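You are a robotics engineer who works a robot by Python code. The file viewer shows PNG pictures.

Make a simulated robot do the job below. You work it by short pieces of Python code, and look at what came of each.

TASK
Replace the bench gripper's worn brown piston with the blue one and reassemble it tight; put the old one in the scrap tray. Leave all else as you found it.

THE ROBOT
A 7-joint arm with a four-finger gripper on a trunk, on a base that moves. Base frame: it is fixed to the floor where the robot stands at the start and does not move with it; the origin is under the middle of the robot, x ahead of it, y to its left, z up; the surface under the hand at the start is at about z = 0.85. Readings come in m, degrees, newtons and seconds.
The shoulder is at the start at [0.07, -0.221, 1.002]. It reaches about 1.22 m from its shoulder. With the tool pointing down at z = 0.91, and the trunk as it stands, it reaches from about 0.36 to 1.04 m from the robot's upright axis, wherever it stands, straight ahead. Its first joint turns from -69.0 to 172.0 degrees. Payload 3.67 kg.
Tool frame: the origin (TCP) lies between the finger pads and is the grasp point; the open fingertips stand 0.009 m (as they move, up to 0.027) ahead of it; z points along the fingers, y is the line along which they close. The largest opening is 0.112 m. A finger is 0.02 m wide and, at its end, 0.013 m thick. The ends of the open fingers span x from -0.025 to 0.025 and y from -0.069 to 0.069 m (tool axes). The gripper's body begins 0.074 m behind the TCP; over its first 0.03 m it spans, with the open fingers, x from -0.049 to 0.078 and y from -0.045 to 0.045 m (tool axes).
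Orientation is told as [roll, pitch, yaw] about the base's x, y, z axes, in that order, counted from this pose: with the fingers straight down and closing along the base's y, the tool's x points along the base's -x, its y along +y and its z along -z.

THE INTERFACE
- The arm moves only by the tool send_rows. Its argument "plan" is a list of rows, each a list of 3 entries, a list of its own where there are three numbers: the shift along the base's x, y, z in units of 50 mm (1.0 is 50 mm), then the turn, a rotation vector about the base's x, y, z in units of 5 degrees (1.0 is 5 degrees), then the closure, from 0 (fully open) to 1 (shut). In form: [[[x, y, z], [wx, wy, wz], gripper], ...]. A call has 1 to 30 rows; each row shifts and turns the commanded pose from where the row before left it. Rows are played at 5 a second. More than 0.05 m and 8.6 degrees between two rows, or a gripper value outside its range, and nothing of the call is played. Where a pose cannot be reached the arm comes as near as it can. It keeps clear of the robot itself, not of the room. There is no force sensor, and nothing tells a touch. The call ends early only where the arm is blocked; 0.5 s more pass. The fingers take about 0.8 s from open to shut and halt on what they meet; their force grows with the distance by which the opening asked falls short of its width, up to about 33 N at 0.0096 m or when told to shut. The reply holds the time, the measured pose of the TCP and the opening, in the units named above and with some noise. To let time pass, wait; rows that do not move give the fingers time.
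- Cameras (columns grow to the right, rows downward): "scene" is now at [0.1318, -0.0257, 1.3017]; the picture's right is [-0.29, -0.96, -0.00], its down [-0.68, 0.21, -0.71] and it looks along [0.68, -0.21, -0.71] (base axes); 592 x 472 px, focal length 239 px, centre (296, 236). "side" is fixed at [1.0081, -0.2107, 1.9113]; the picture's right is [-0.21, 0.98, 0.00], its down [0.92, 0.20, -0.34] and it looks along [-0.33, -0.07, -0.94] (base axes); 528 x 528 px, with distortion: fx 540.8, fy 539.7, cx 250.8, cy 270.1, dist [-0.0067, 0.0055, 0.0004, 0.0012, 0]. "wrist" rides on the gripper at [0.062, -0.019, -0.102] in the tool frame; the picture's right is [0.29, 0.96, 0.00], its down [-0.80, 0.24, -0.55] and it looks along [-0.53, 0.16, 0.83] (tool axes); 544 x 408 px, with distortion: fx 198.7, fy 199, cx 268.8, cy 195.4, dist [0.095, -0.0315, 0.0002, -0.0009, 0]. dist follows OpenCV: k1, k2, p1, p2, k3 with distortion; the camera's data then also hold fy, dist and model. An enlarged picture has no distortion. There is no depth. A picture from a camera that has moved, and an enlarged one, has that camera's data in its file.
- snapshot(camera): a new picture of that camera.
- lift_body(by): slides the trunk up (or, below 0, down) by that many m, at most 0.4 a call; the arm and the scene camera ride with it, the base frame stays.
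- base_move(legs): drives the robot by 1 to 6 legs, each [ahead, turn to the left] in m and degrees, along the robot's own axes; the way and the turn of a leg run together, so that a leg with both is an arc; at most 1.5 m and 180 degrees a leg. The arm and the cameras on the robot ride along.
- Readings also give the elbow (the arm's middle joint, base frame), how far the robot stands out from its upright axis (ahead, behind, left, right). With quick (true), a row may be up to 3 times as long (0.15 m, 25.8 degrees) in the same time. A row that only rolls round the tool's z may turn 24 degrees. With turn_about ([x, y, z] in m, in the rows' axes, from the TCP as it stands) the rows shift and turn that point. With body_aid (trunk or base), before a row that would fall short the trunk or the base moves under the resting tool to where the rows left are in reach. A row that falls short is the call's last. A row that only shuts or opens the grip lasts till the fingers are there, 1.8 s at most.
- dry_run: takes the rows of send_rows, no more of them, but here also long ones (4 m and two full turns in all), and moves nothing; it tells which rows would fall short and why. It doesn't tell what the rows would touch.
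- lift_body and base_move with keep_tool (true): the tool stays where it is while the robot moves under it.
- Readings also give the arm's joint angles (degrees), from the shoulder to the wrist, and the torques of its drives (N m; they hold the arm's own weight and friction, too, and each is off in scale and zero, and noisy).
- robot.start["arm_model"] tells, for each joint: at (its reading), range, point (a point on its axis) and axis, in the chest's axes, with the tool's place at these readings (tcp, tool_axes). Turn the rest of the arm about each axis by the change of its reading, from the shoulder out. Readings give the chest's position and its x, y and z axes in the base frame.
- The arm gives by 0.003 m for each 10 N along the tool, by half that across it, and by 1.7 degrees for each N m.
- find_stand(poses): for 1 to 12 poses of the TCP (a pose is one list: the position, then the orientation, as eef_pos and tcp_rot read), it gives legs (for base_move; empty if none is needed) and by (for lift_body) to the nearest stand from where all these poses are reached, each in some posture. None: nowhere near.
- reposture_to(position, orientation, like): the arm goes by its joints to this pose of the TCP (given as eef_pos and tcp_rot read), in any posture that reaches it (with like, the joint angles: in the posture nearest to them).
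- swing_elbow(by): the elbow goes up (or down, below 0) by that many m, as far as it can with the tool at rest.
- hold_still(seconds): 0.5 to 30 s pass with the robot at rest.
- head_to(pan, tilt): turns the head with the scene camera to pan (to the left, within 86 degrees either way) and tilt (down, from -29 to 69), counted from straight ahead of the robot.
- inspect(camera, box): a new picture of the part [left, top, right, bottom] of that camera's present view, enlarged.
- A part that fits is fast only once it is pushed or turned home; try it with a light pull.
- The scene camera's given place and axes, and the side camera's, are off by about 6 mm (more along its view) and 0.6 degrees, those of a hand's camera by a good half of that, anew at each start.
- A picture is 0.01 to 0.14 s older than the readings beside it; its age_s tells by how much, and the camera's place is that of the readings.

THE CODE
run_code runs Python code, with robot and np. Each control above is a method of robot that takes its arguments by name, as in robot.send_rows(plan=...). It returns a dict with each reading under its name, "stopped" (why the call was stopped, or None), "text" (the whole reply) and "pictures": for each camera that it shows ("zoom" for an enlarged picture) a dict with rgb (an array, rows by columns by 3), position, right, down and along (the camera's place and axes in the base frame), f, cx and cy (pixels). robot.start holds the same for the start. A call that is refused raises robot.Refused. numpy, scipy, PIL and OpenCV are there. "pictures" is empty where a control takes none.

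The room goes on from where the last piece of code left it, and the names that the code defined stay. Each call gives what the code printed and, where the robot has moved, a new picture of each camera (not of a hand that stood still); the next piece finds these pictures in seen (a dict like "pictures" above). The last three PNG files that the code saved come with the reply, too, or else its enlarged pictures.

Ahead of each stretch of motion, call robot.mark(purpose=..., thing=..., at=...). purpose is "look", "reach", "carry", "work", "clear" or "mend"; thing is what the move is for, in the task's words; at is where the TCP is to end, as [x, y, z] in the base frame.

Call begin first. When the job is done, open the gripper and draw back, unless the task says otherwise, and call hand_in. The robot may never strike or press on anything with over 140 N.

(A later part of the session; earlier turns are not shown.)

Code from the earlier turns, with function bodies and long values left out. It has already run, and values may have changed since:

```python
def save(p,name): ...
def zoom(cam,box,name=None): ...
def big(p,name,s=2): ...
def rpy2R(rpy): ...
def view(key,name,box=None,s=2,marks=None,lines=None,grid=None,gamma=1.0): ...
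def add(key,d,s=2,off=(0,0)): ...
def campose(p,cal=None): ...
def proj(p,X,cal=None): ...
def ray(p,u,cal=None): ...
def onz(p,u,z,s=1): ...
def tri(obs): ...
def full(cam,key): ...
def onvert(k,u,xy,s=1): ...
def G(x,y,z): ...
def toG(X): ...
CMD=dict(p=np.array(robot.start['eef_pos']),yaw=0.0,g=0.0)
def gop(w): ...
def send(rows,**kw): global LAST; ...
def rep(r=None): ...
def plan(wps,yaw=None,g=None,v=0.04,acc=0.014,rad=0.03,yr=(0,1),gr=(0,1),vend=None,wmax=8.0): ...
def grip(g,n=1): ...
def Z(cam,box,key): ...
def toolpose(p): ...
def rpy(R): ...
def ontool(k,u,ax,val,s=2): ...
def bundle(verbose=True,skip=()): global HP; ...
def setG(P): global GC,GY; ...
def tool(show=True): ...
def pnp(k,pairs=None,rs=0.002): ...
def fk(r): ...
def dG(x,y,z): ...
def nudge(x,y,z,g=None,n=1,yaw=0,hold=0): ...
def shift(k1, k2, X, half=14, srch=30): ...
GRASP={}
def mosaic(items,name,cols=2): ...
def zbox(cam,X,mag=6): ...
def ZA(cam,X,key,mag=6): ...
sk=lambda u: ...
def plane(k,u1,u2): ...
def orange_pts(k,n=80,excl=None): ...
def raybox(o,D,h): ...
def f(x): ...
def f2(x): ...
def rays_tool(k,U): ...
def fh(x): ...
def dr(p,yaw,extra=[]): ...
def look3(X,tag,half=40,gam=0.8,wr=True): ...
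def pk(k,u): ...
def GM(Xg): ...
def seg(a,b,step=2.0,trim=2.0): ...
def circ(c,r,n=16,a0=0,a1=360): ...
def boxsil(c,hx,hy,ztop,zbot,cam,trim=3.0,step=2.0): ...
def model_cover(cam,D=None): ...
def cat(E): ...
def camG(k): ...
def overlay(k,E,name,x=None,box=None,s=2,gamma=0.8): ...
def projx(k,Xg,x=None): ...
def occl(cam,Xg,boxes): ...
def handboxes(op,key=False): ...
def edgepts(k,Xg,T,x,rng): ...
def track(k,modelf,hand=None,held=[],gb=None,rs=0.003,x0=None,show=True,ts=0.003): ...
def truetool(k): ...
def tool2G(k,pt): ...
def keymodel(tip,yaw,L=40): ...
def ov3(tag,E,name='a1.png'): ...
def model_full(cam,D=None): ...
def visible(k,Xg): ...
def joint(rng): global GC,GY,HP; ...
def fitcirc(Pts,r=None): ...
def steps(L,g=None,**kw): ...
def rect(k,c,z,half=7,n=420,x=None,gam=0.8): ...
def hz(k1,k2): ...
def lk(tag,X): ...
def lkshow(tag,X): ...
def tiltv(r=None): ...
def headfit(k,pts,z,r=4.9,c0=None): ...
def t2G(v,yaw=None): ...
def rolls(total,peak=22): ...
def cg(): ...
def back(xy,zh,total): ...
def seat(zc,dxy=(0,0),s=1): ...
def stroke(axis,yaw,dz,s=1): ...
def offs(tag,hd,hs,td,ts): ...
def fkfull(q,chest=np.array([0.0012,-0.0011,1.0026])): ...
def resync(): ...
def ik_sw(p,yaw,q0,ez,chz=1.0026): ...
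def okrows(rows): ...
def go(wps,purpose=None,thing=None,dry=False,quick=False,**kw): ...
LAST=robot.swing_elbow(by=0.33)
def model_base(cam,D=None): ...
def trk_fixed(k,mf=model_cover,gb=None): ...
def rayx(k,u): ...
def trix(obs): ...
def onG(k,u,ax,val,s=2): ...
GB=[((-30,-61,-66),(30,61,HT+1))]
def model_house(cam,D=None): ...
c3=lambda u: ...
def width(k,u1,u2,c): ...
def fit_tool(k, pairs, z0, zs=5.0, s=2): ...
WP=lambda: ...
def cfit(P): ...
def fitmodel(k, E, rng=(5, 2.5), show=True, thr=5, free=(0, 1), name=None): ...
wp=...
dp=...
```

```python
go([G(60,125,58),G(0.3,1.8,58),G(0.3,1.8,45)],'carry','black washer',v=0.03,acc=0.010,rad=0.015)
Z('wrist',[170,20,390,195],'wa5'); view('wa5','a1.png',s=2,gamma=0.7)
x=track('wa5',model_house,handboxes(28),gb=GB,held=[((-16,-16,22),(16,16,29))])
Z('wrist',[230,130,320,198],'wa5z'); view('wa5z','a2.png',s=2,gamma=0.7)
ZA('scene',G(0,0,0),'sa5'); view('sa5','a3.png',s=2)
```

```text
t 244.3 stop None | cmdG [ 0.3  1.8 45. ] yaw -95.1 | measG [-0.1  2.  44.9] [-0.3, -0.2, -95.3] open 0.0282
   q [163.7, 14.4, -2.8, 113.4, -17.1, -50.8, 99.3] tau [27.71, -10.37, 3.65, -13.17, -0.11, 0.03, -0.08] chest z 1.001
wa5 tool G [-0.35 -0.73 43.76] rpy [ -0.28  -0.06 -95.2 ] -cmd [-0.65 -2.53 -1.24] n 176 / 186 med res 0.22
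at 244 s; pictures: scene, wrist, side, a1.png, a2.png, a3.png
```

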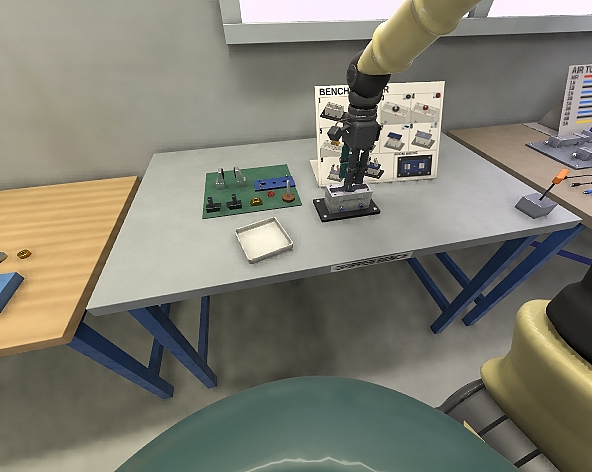

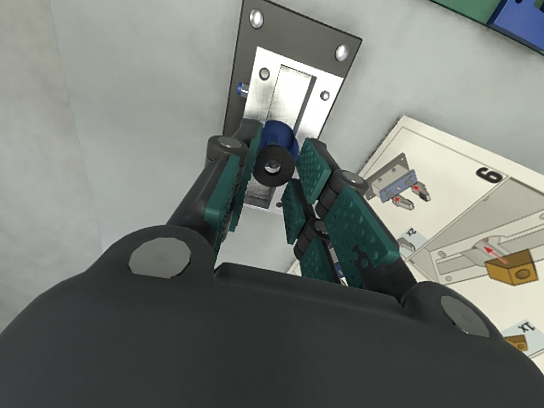

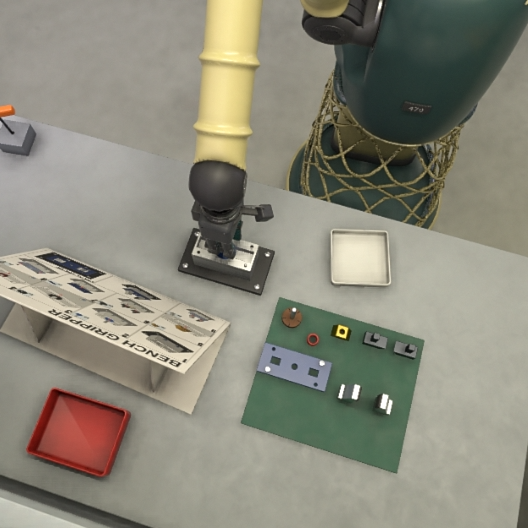

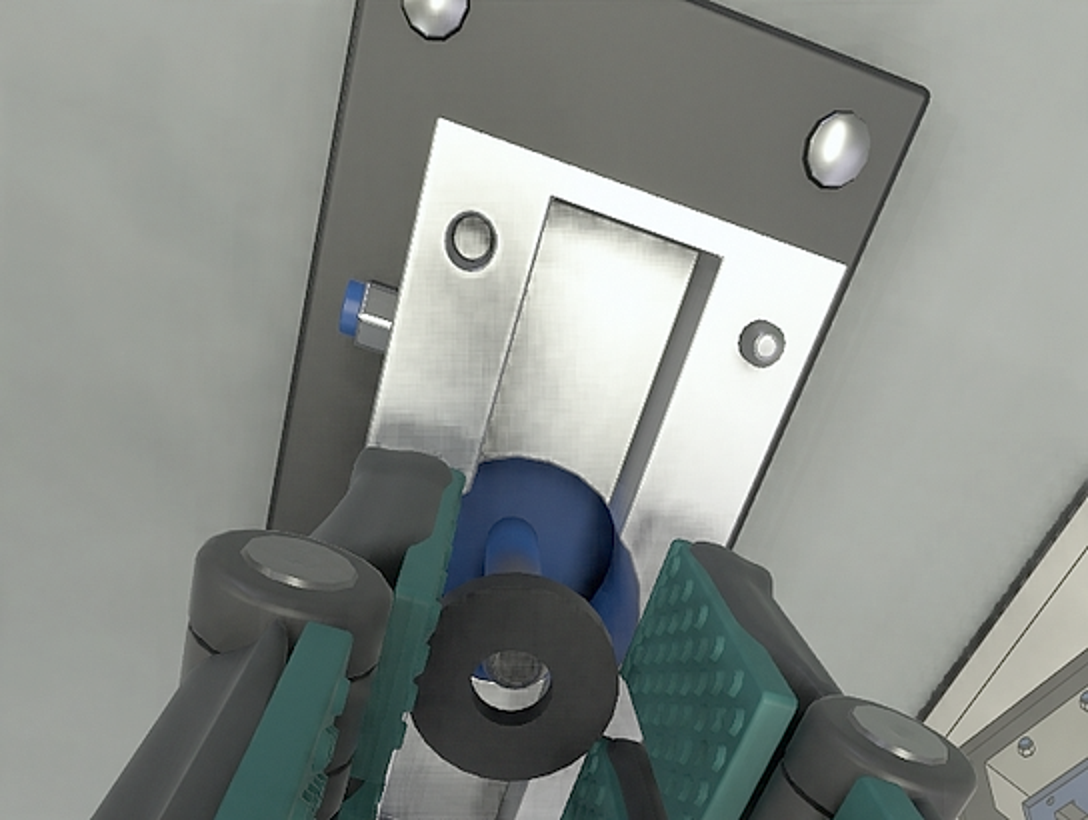

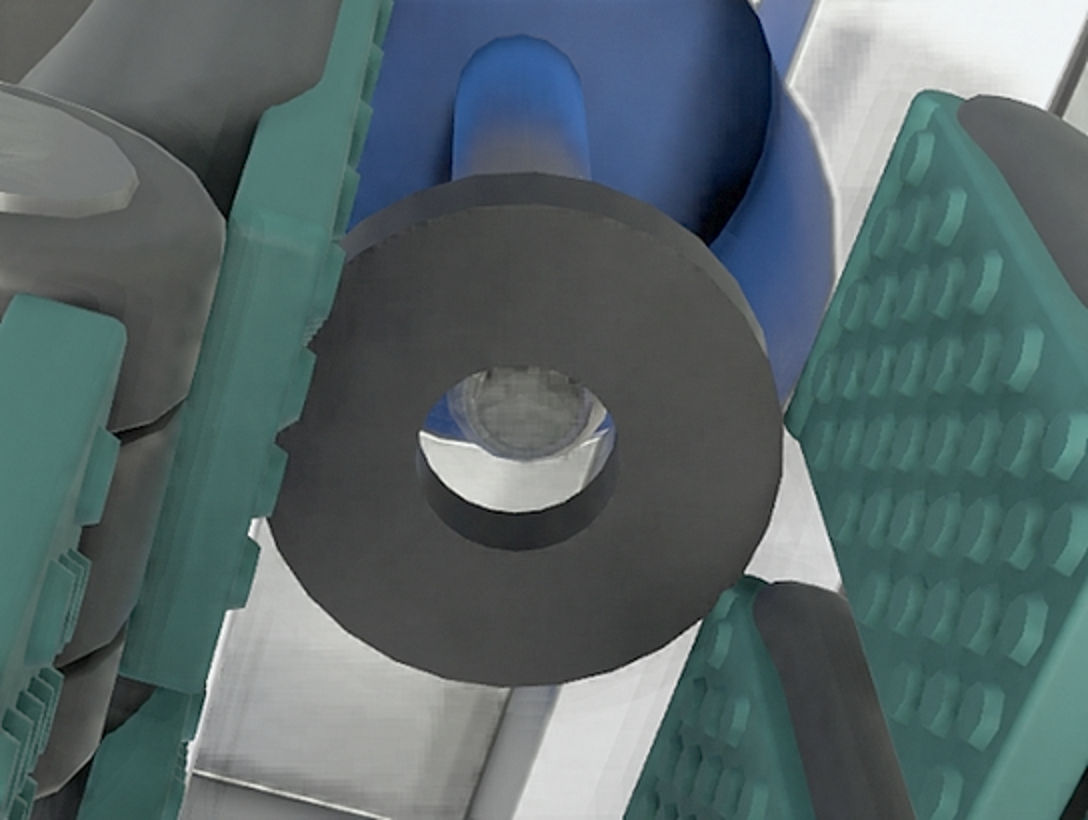

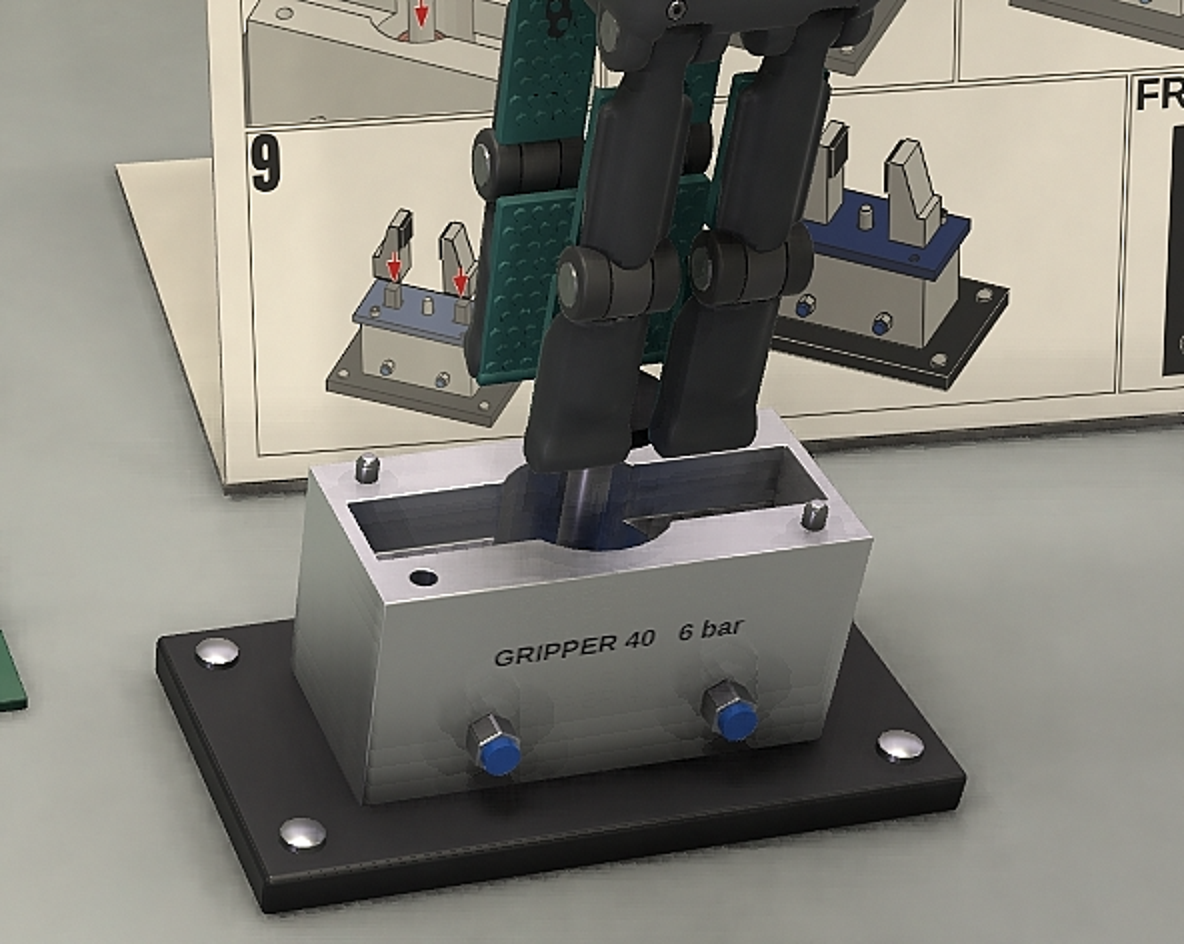

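```python
hole=[(417,455),(428,405),(470,373),(520,366),(580,384),(613,420),(618,465),(600,515),(560,542),(515,550),(465,538),(430,503)]
print('hole top',cfit(np.array([ontool('wa5z',u,2,23) for u in hole]))[:2])
lo=[(420,432),(432,472),(470,502),(515,513),(565,503),(600,473),(614,435)]
print('hole bottom',cfit(np.array([ontool('wa5z',u,2,28) for u in lo]))[:2])
rod=[(449,400),(458,425),(480,447),(520,460),(560,452),(585,430),(595,405)]
for z in (29.6,30.6,31.6): print('rod',z,cfit(np.array([ontool('wa5z',u,2,z) for u in rod]))[:2])
o,R=truetool('wa5'); print((G(0,0,14.2)-o)@R*1000)
```

```text
hole top (array([ 0.1635, -0.3551]), np.float64(5.76846517549651))
hole bottom (array([-0.0705, -0.1948]), np.float64(5.69971192086565))
rod 29.6 (array([ 1.3179, -0.2394]), np.float64(4.321238028402565))
rod 30.6 (array([ 0.896 , -0.0871]), np.float64(4.354455167091303))
rod 31.6 (array([0.4741, 0.0651]), np.float64(4.387672305780039))
[ 0.7649  0.4885 29.5608]
at 244 s; pictures: none, as the robot has not moved
```

```python
steps([(0.45,0.9,-0.5),(0,0,-2),(0,0,-3),(0,0,-3)])
t=LAST['joint torques']
if t[0]>24.5 and t[3]<-11.5:
    steps([(0,0,-4),(0,0,-5),(0,0,-4),(0,0,-2.5)])
Z('wrist',[170,20,390,195],'wa6'); view('wa6','a1.png',s=2,gamma=0.7)
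x=track('wa6',model_house,handboxes(28),gb=GB,held=[((-16,-16,22),(16,16,29))])
```

```text
t 245.4 stop None | cmdG [ 0.8  2.7 36.5] yaw -95.1 | measG [ 1.6  1.7 39.1] [-0.2, -0.1, -95.3] open 0.0282
   q [163.2, 14.3, -2.8, 113.5, -17.0, -50.0, 99.4] tau [28.16, -11.52, 3.42, -12.55, -0.06, -0.08, -0.02] chest z 1.001
t 246.6 stop None | cmdG [ 0.8  2.7 21. ] yaw -95.1 | measG [ 2.2  2.  22.4] [-0.2, -0.2, -95.3] open 0.0282
   q [162.1, 14.1, -3.1, 114.1, -17.1, -48.2, 99.3] tau [28.17, -10.38, 3.32, -12.49, -0.02, -0.07, -0.03] chest z 1.001
wa6 tool G [ 0.61  0.49 21.56] rpy [ -0.3   -0.11 -95.2 ] -cmd [-0.14 -2.21  0.56] n 129 / 141 med res 0.2
at 247 s; pictures: scene, wrist, side, a1.png
```

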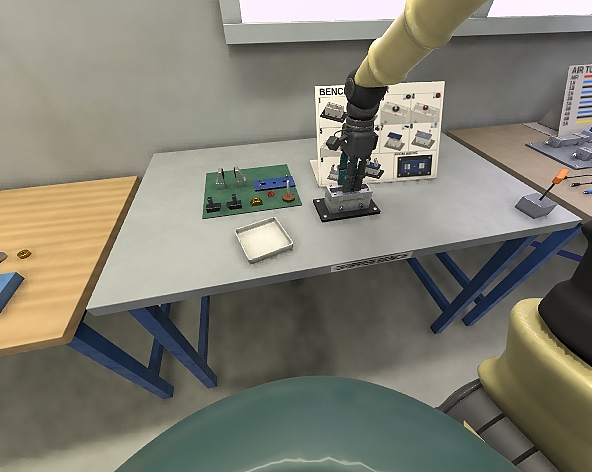

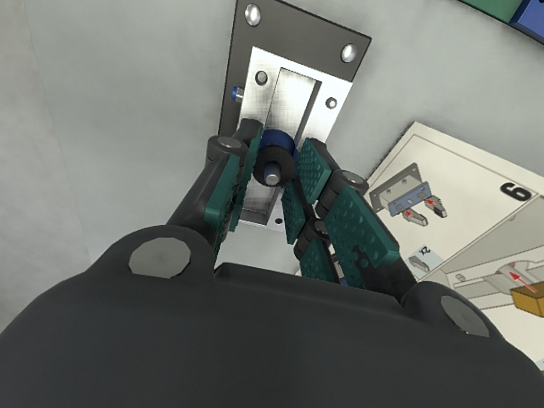

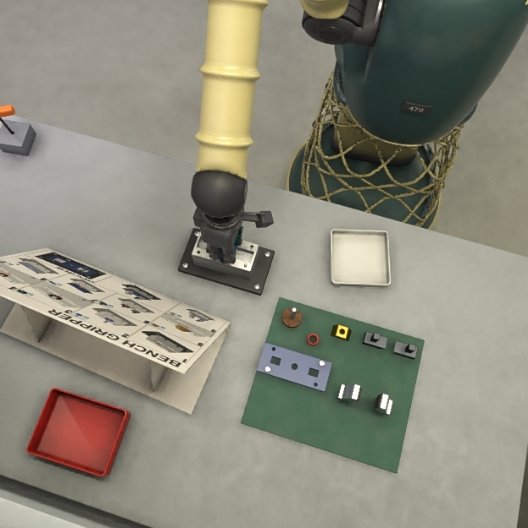

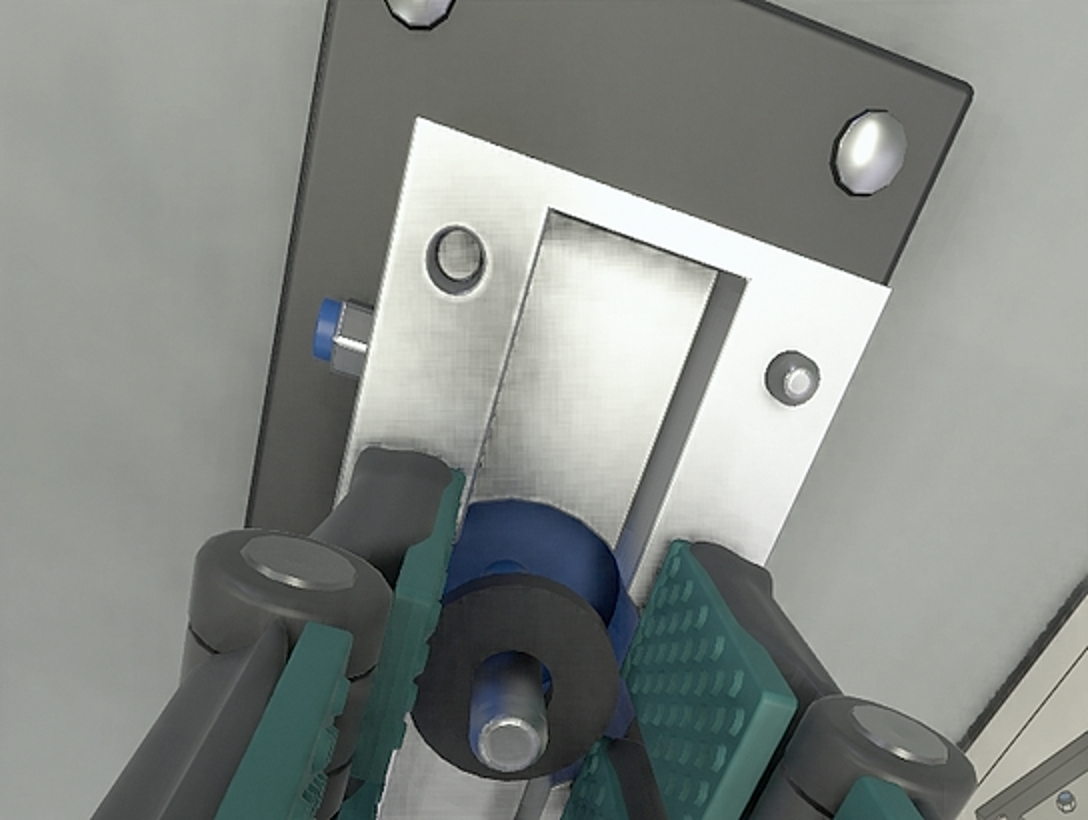

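```python
robot.mark(purpose='clear',thing='black washer',at=[float(v) for v in CMD['p']])
grip(gop(37))
Z('wrist',[210,100,340,198],'wa7'); view('wa7','a1.png',s=2,gamma=0.7)
ZA('side',G(90,216,-70),'da7'); view('da7','a2.png',s=2)
ZA('scene',G(90,216,-70),'sa7'); view('sa7','a3.png',s=2)
```

```text
t 247.1 stop None | cmdG [ 0.8  2.7 21. ] yaw -95.1 | measG [ 2.4  1.6 22.3] [-0.2, -0.1, -95.3] open 0.0365
   q [162.1, 14.1, -3.0, 114.3, -17.0, -48.1, 99.4] tau [28.23, -10.69, 3.69, -12.39, -0.01, -0.13, -0.04] chest z 1.001
at 247 s; pictures: scene, wrist, side, a1.png, a2.png, a3.png
```

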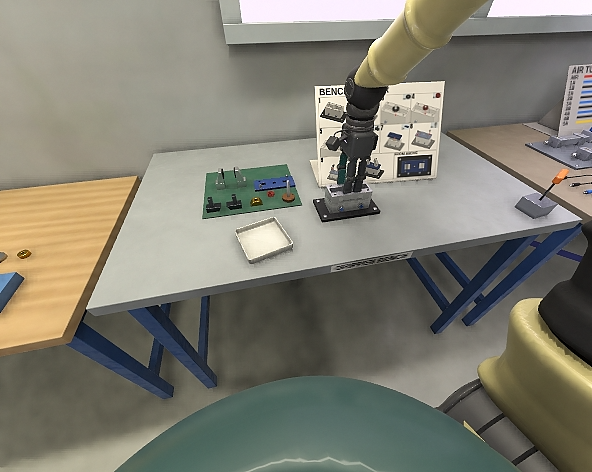

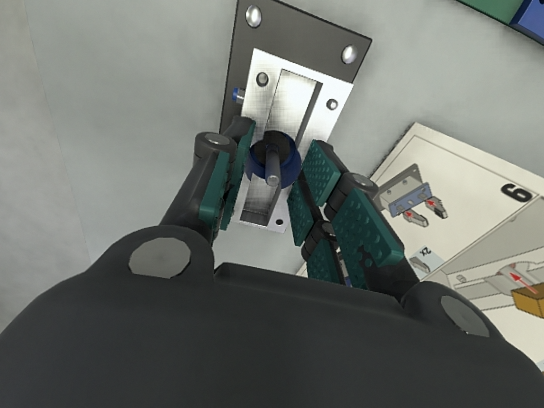

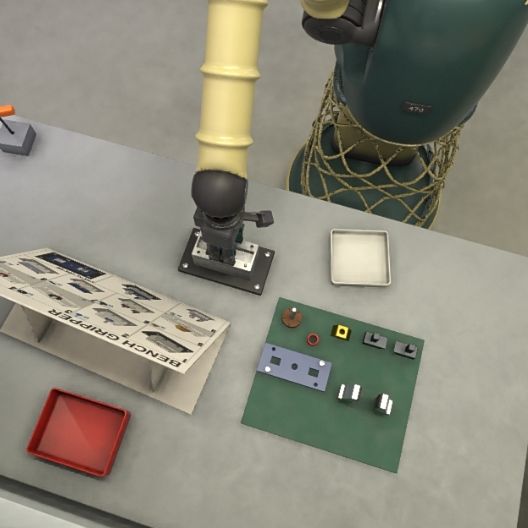

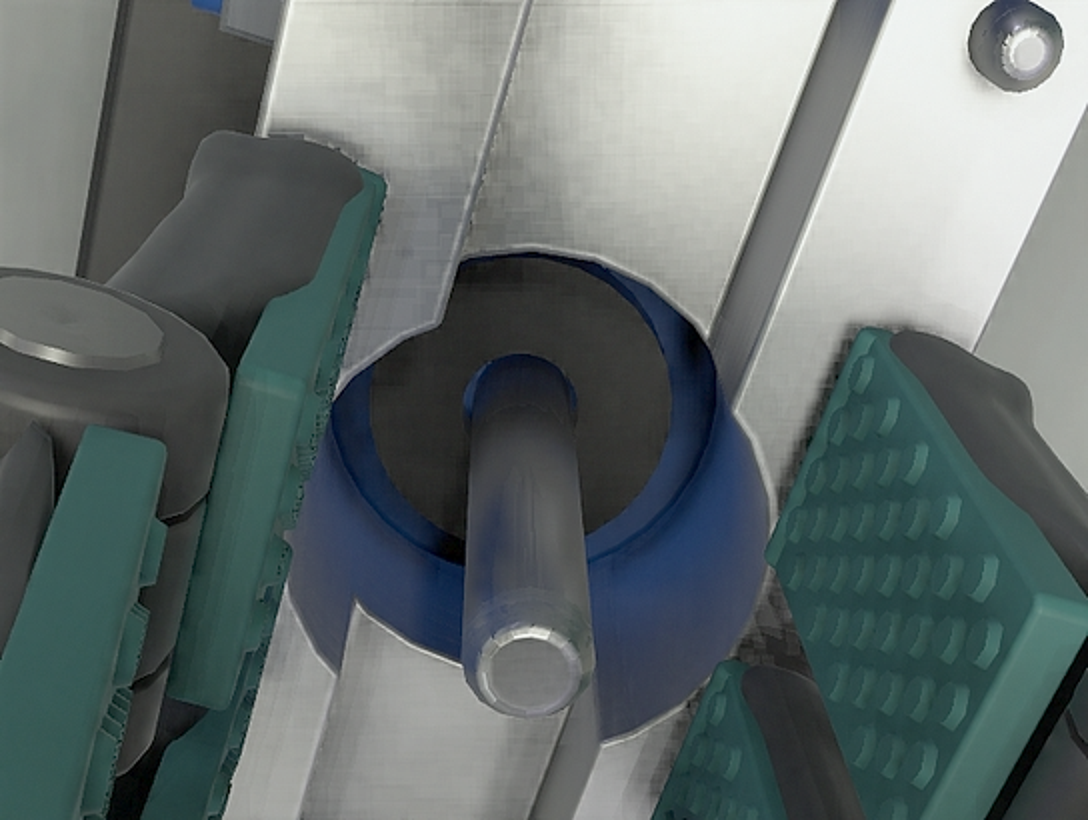

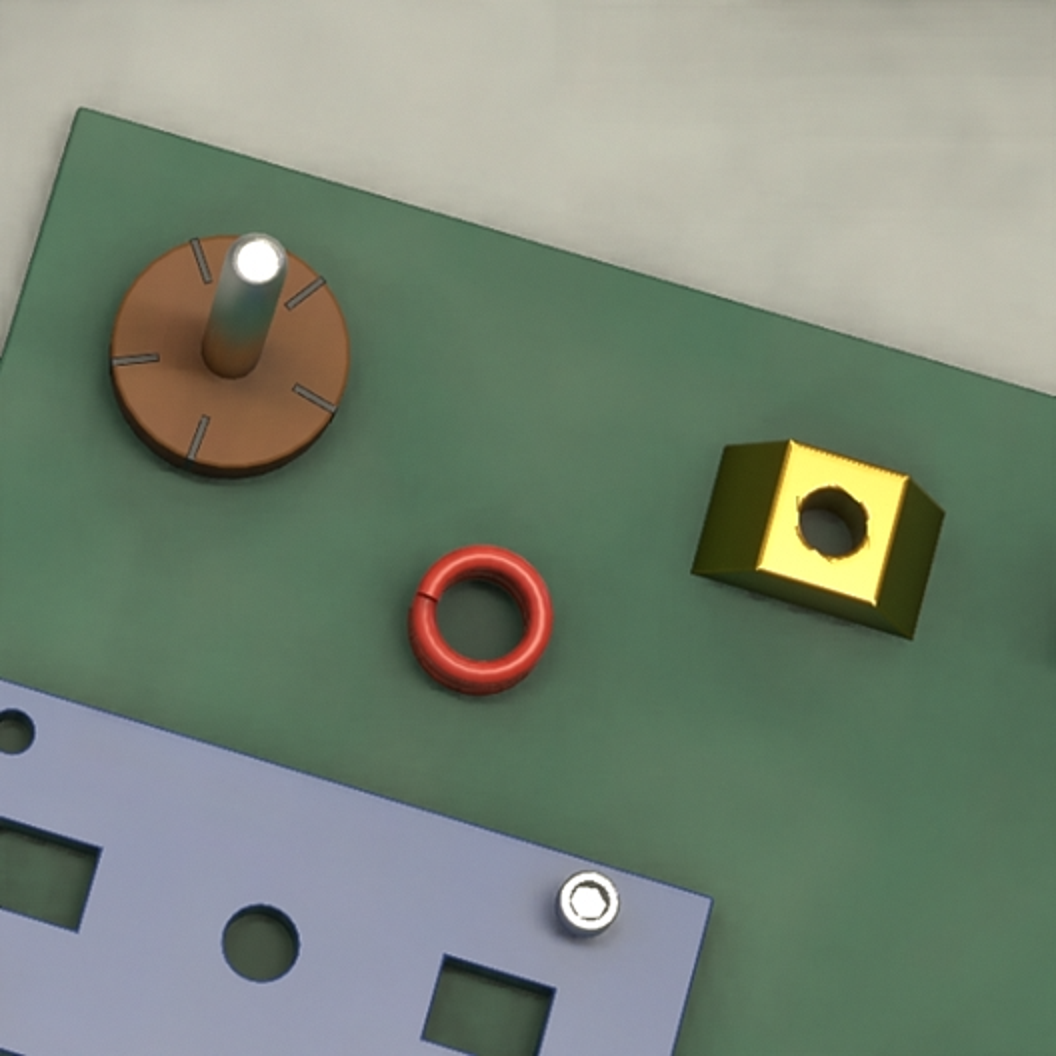

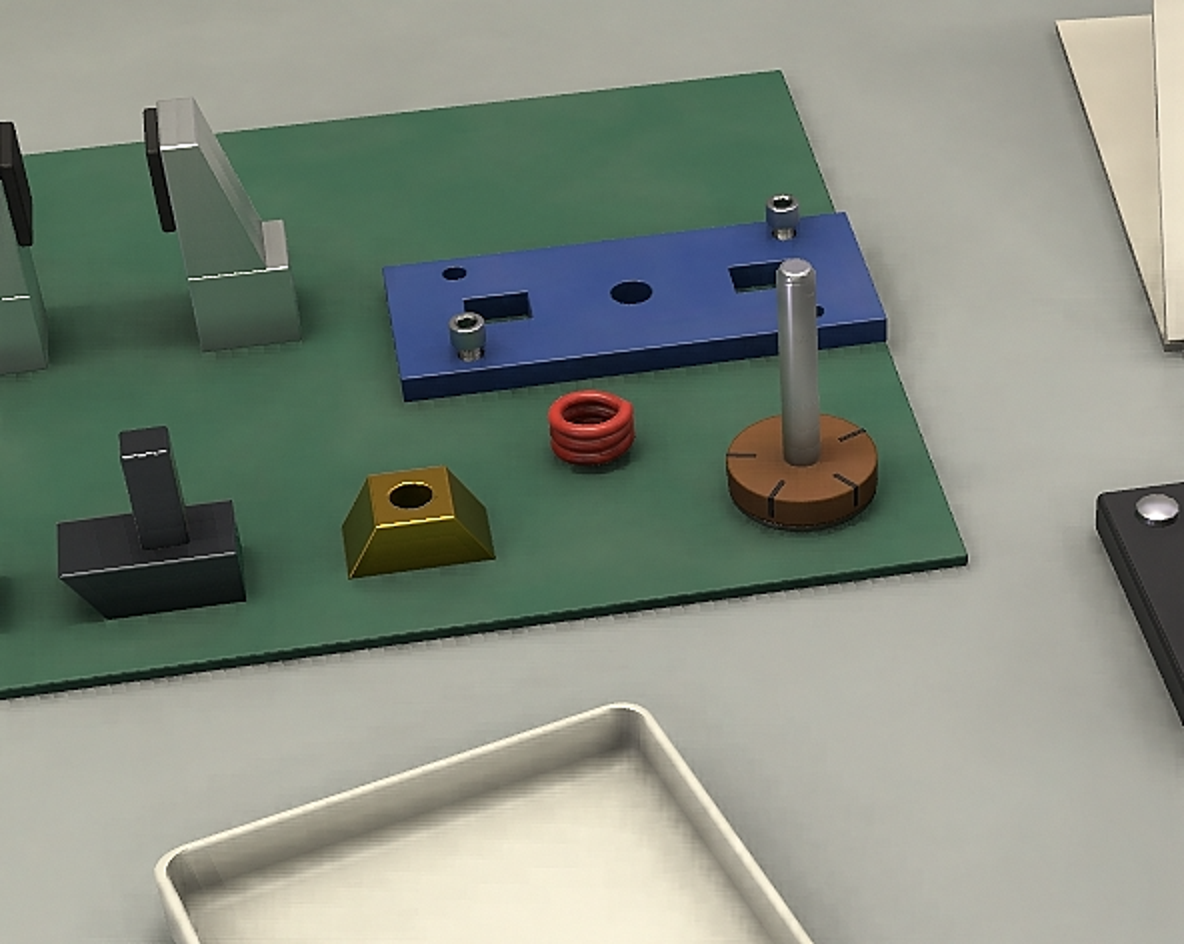

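```python
T2=lambda a,b: trix([('da7',np.array(a)/2),('sa7',np.array(b)/2)])
print('spring',T2((482,615),(591,411)),'old rod',T2((258,260),(796,267)),'wedge',T2((833,522),(410,495)),'cover corner',T2((712,899),(402,377)),'screwL',T2((589,903),(466,322)))
print('washer r at z=-37.3',cfit(np.array([onG('wa7',u,2,-37.3) for u in [(370,400),(385,475),(420,520),(460,542),(590,537),(640,495),(672,410),(655,335),(610,285)]]))[:2])
```

```text
spring [108.2102 212.6358 -63.5248] old rod [ 77.6384 161.4627  -8.0706] wedge [ 77.1331 263.2045 -60.5024] cover corner [141.0756 260.1724 -67.3377] screwL [149.4964 240.7283 -57.9721]
washer r at z=-37.3 (array([0.247 , 0.9085]), np.float64(15.200125810022623))
at 247 s; pictures: none, as the robot has not moved
```

```python
go([G(0.8,2.7,62),G(108.6,215.4,45),G(108.6,215.4,-33)],'reach','red spring',v=0.035,acc=0.012,rad=0.022,g=gop(31),gr=(0.3,0.7))
Z('wrist',[200,90,360,210],'wp1'); view('wp1','a1.png',s=2,gamma=0.8)
ZA('scene',G(90,216,-60),'sp1'); view('sp1','a2.png',s=2)
```

```text
t 250.2 stop None | cmdG [108.6 215.4 -33. ] yaw -95.1 | measG [111.3 214.2 -30.4] [0.0, 0.0, -95.1] open 0.0316
   q [145.7, 0.7, 10.5, 98.0, -8.7, -48.5, 109.3] tau [39.05, 2.83, 1.73, -12.53, -0.02, 0.02, -0.08] chest z 1.0025
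at 250 s; pictures: scene, wrist, side, a1.png, a2.png
```

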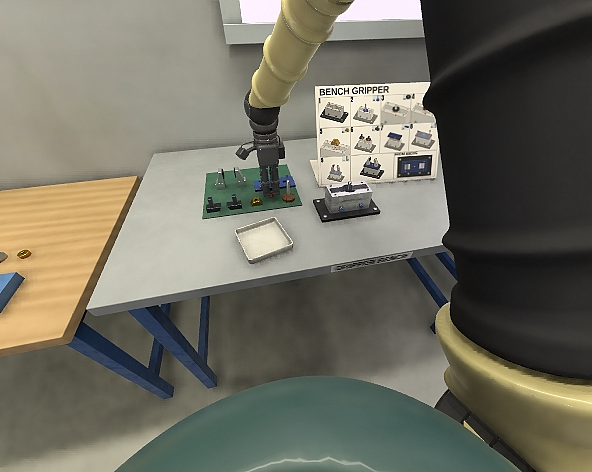

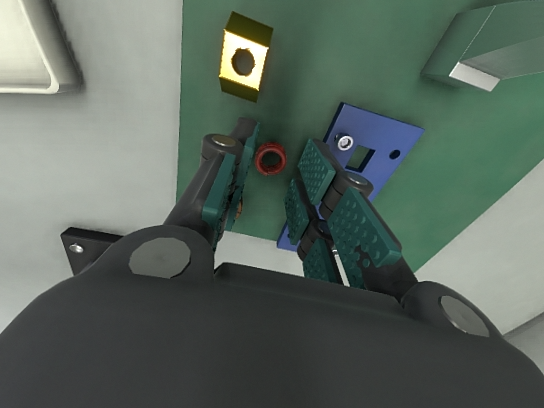

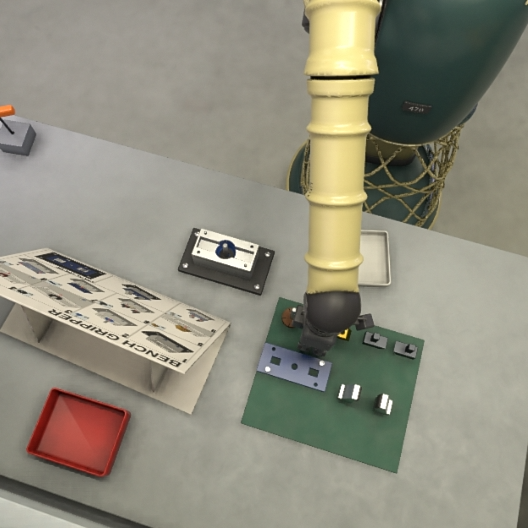

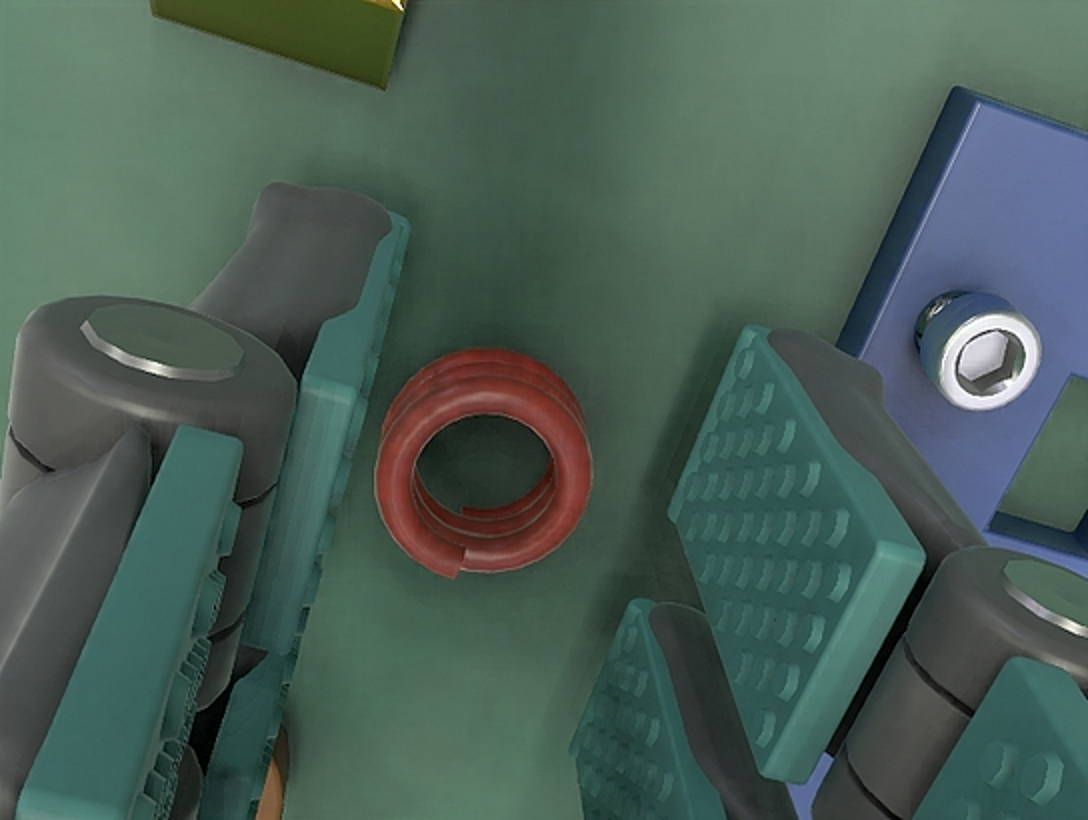

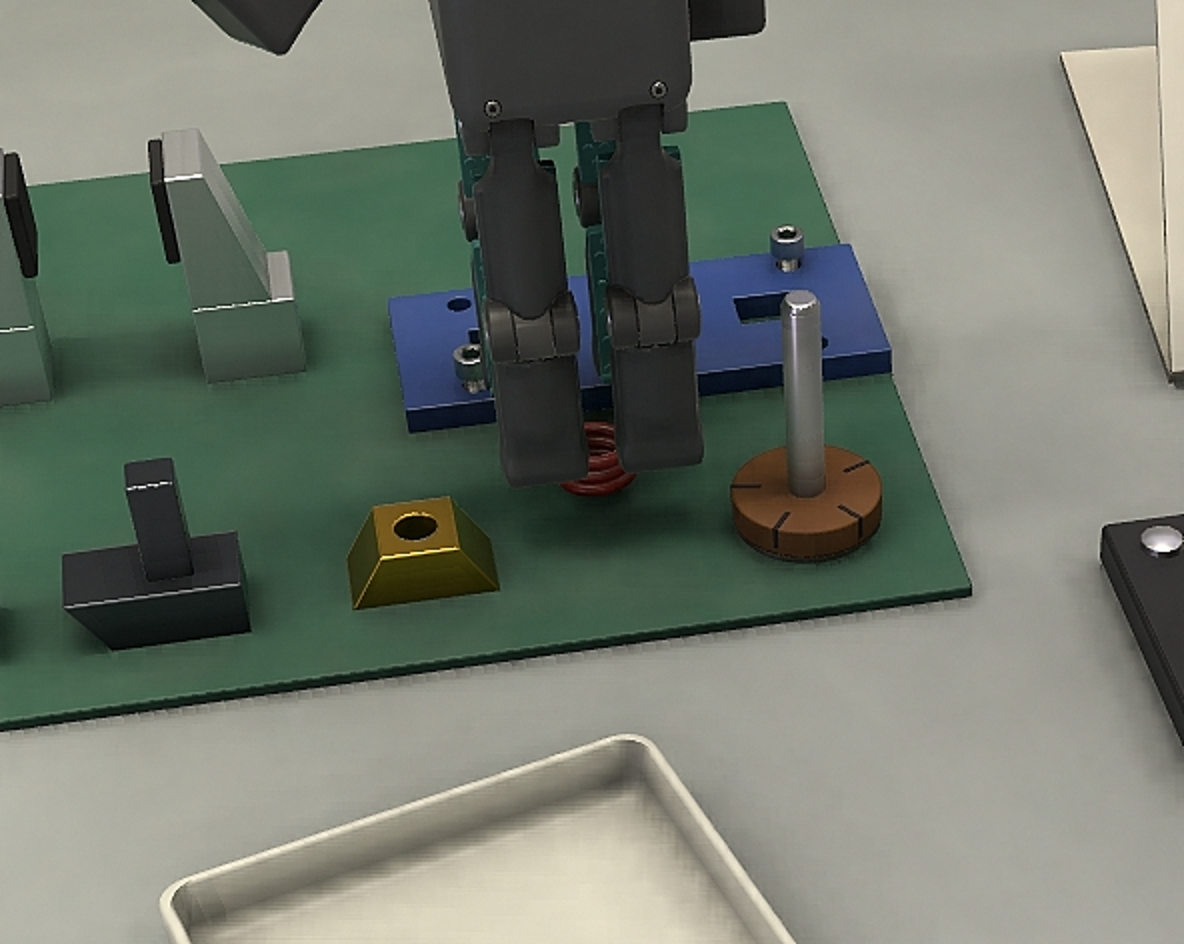

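```python
ref=ontool('ws3',(510,530),2,20); now=ontool('wp1',(484,481),2,32.7); print(ref,now)
d=now-ref
steps([(d[1]*0.7,d[0]*0.7,-2.5),(d[1]*0.3,d[0]*0.3,-5),(0,0,-4)])
grip(gop(15))
Z('wrist',[200,90,360,210],'wp2'); view('wp2','a1.png',s=2,gamma=0.8)
```

```text
[ 1.6947  0.4606 20.    ] [ 0.5445 -1.6949 32.7   ]
t 251.2 stop None | cmdG [106.4 214.2 -44.5] yaw -95.1 | measG [107.3 212.9 -42.2] [0.0, 0.0, -95.1] open 0.0316
   q [145.3, 0.5, 10.3, 98.9, -8.6, -47.2, 109.2] tau [38.27, 3.15, 1.2, -12.53, -0.13, 0.04, -0.07] chest z 1.0025
t 251.7 stop None | cmdG [106.4 214.2 -44.5] yaw -95.1 | measG [107.5 212.7 -42.6] [0.0, 0.0, -95.1] open 0.0198
   q [145.3, 0.5, 10.3, 98.9, -8.6, -47.1, 109.2] tau [38.21, 2.2, 1.22, -12.72, -0.02, -0.14, -0.01] chest z 1.0025
at 252 s; pictures: scene, wrist, side, a1.png
```

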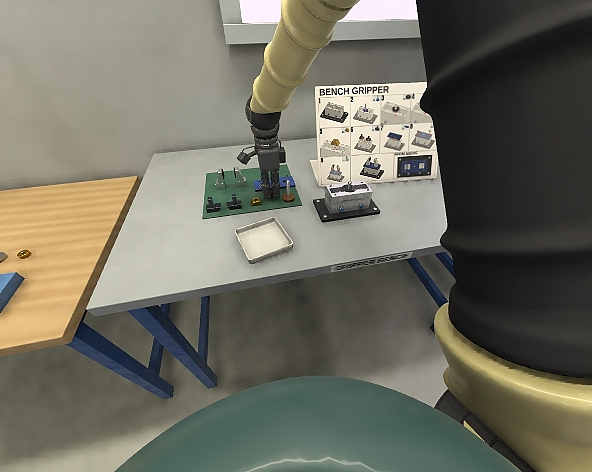

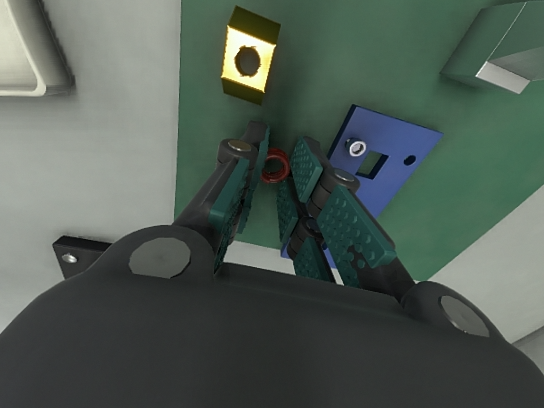

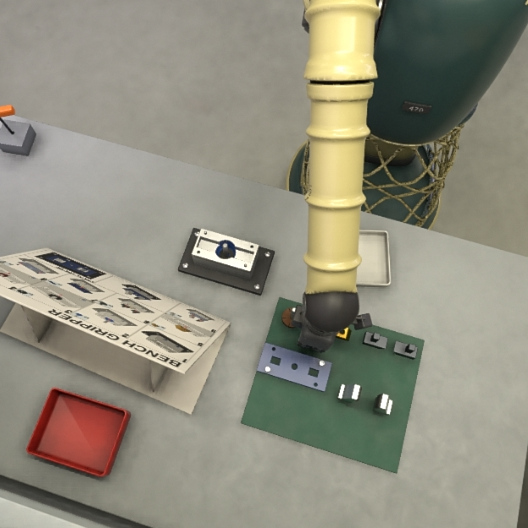

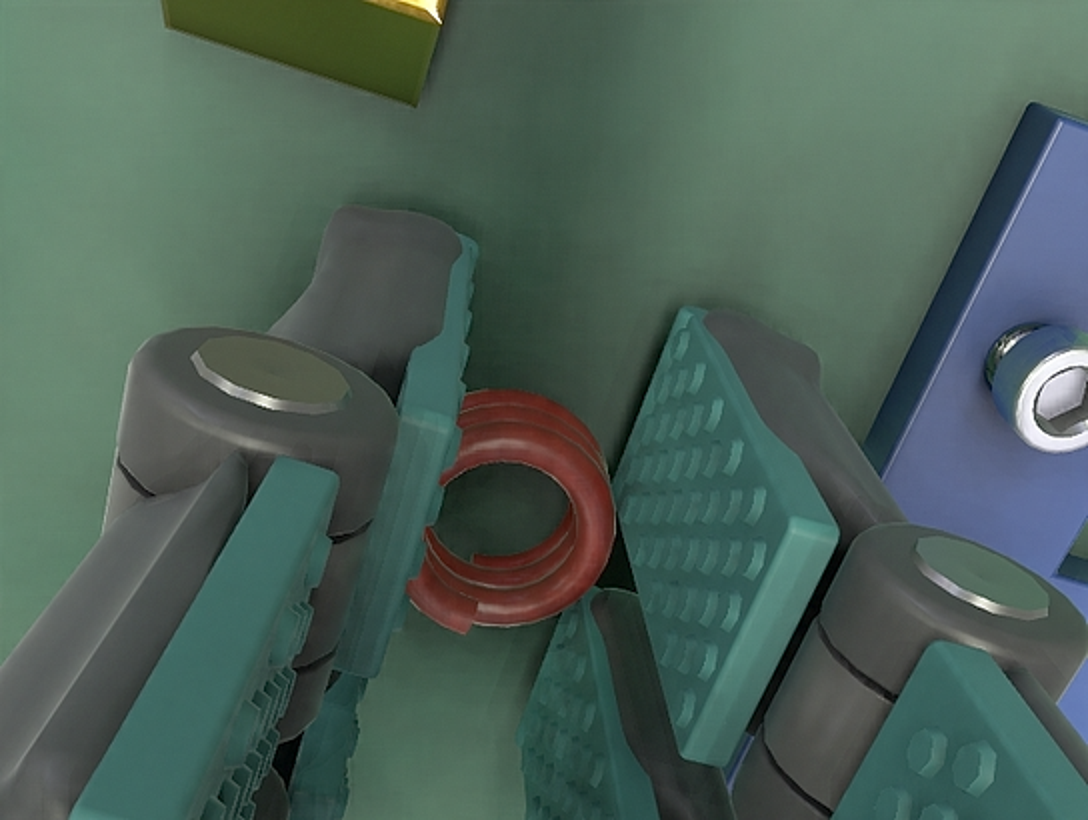

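```python
go([G(106.4,214.2,45),G(60,120,66),G(0.2,1.3,66),G(0.2,1.3,52)],'carry','red spring',v=0.035,acc=0.011,rad=0.025)
Z('wrist',[170,20,390,195],'wp3'); 
x=track('wp3',model_house,handboxes(20),gb=GB,held=[((-13,-13,18),(14,13,34))])
o,R=truetool('wp3'); print('rod top in tool',(G(0,0,14.2)-o)@R*1000)
Z('wrist',[230,130,320,198],'wp3z'); view('wp3z','a1.png',s=2,gamma=0.7)
ZA('scene',G(0,0,0),'sp3'); view('sp3','a2.png',s=2)
```

```text
t 254.7 stop None | cmdG [ 0.2  1.3 52. ] yaw -95.1 | measG [ 2.7  2.4 51.8] [0.0, 0.0, -95.2] open 0.0198
   q [164.2, 14.4, -2.6, 113.0, -17.0, -51.4, 99.4] tau [27.07, -11.34, 3.72, -13.08, -0.06, 0.0, -0.02] chest z 1.0025
wp3 tool G [ 0.26 -0.17 51.32] rpy [ -0.04   0.08 -95.18] -cmd [ 0.06 -1.47 -0.68] n 186 / 195 med res 0.2
rod top in tool [ 0.1198 -0.2363 37.1194]
at 255 s; pictures: scene, wrist, side, a1.png, a2.png
```

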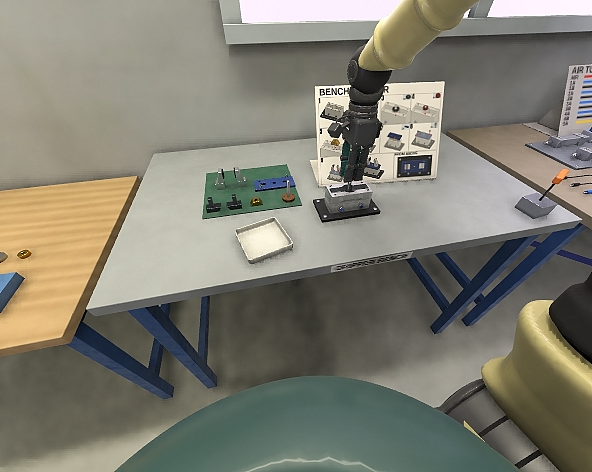

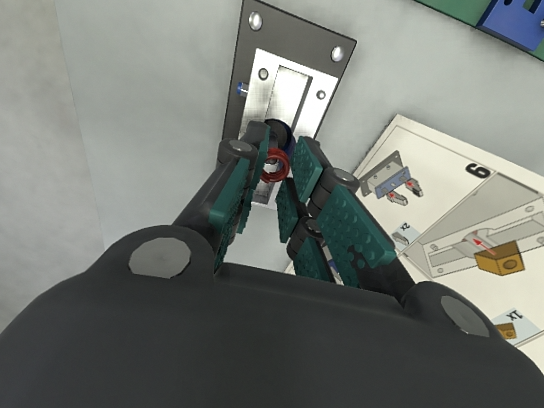

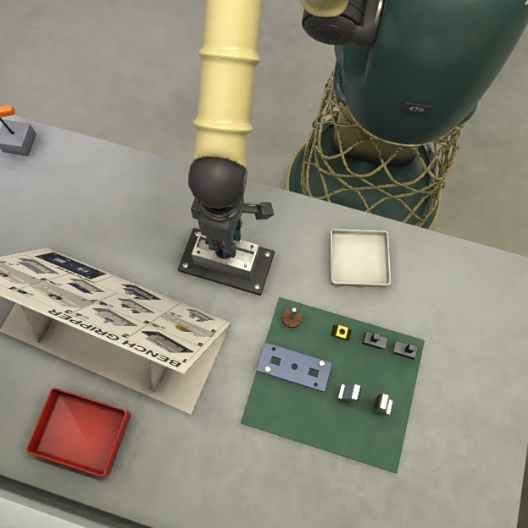

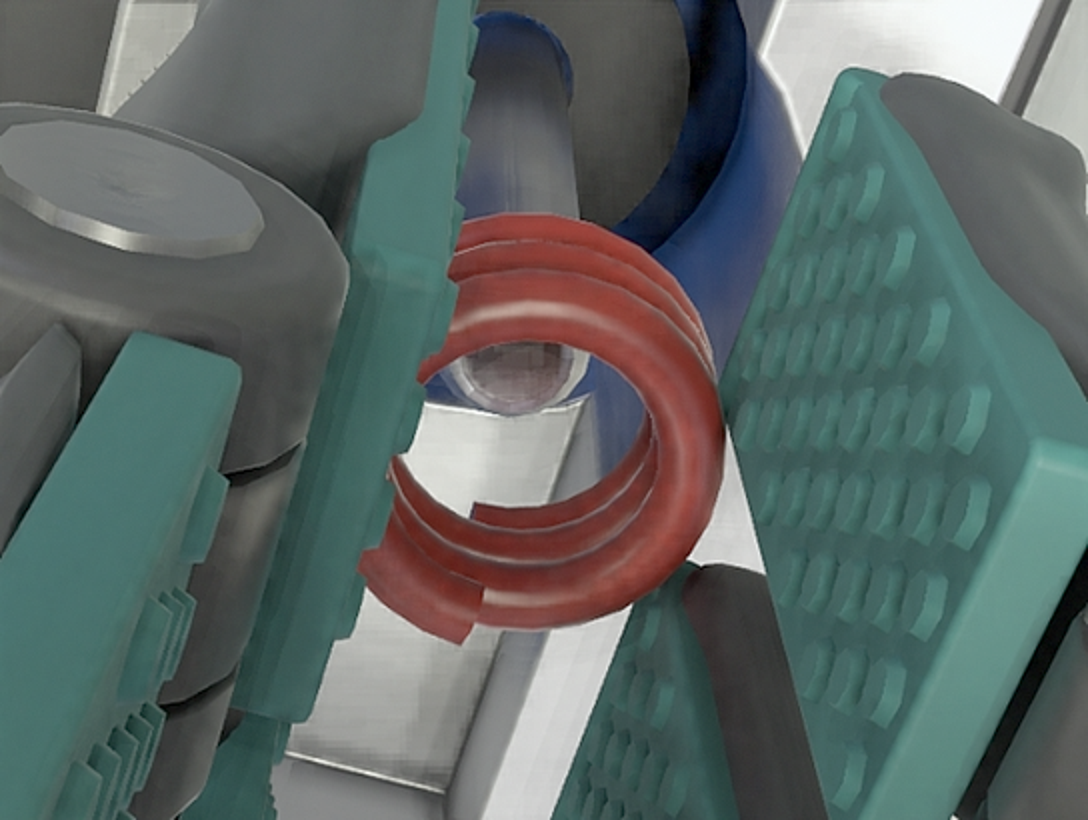

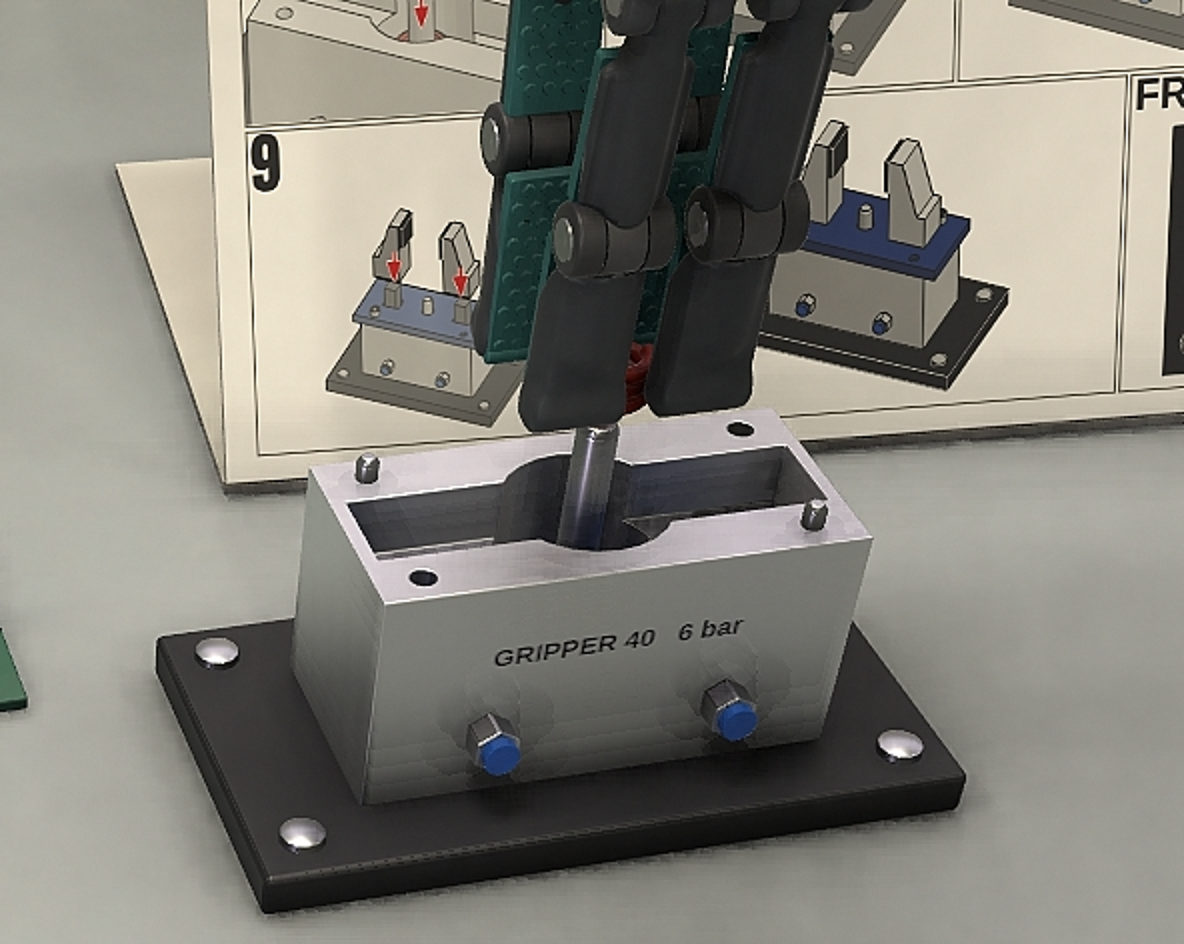

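```python
steps([(0,0,-2),(0,0,-3),(0,0,-4),(0,0,-3)])
t=LAST['joint torques']
if t[0]>24.5 and t[3]<-11.5:
    steps([(0,0,-4),(0,0,-6),(0,0,-6),(0,0,-3.5)])
Z('wrist',[210,100,340,198],'wp4'); view('wp4','a1.png',s=2,gamma=0.7)
```

```text
t 256.0 stop None | cmdG [ 0.2  1.3 40. ] yaw -95.1 | measG [ 2.   1.8 43.6] [-0.1, 0.0, -95.1] open 0.0198
   q [163.6, 14.4, -2.9, 113.5, -17.1, -50.2, 99.3] tau [26.89, -10.08, 3.42, -12.78, -0.06, -0.02, -0.09] chest z 1.0025
t 257.3 stop None | cmdG [ 0.2  1.3 20.5] yaw -95.1 | measG [ 2.5  1.1 23.1] [-0.1, 0.0, -95.1] open 0.0198
   q [162.3, 14.7, -2.9, 114.5, -17.8, -47.9, 99.8] tau [27.49, -10.75, 3.51, -12.53, 0.08, -0.13, -0.01] chest z 1.0024
at 257 s; pictures: scene, wrist, side, a1.png
```

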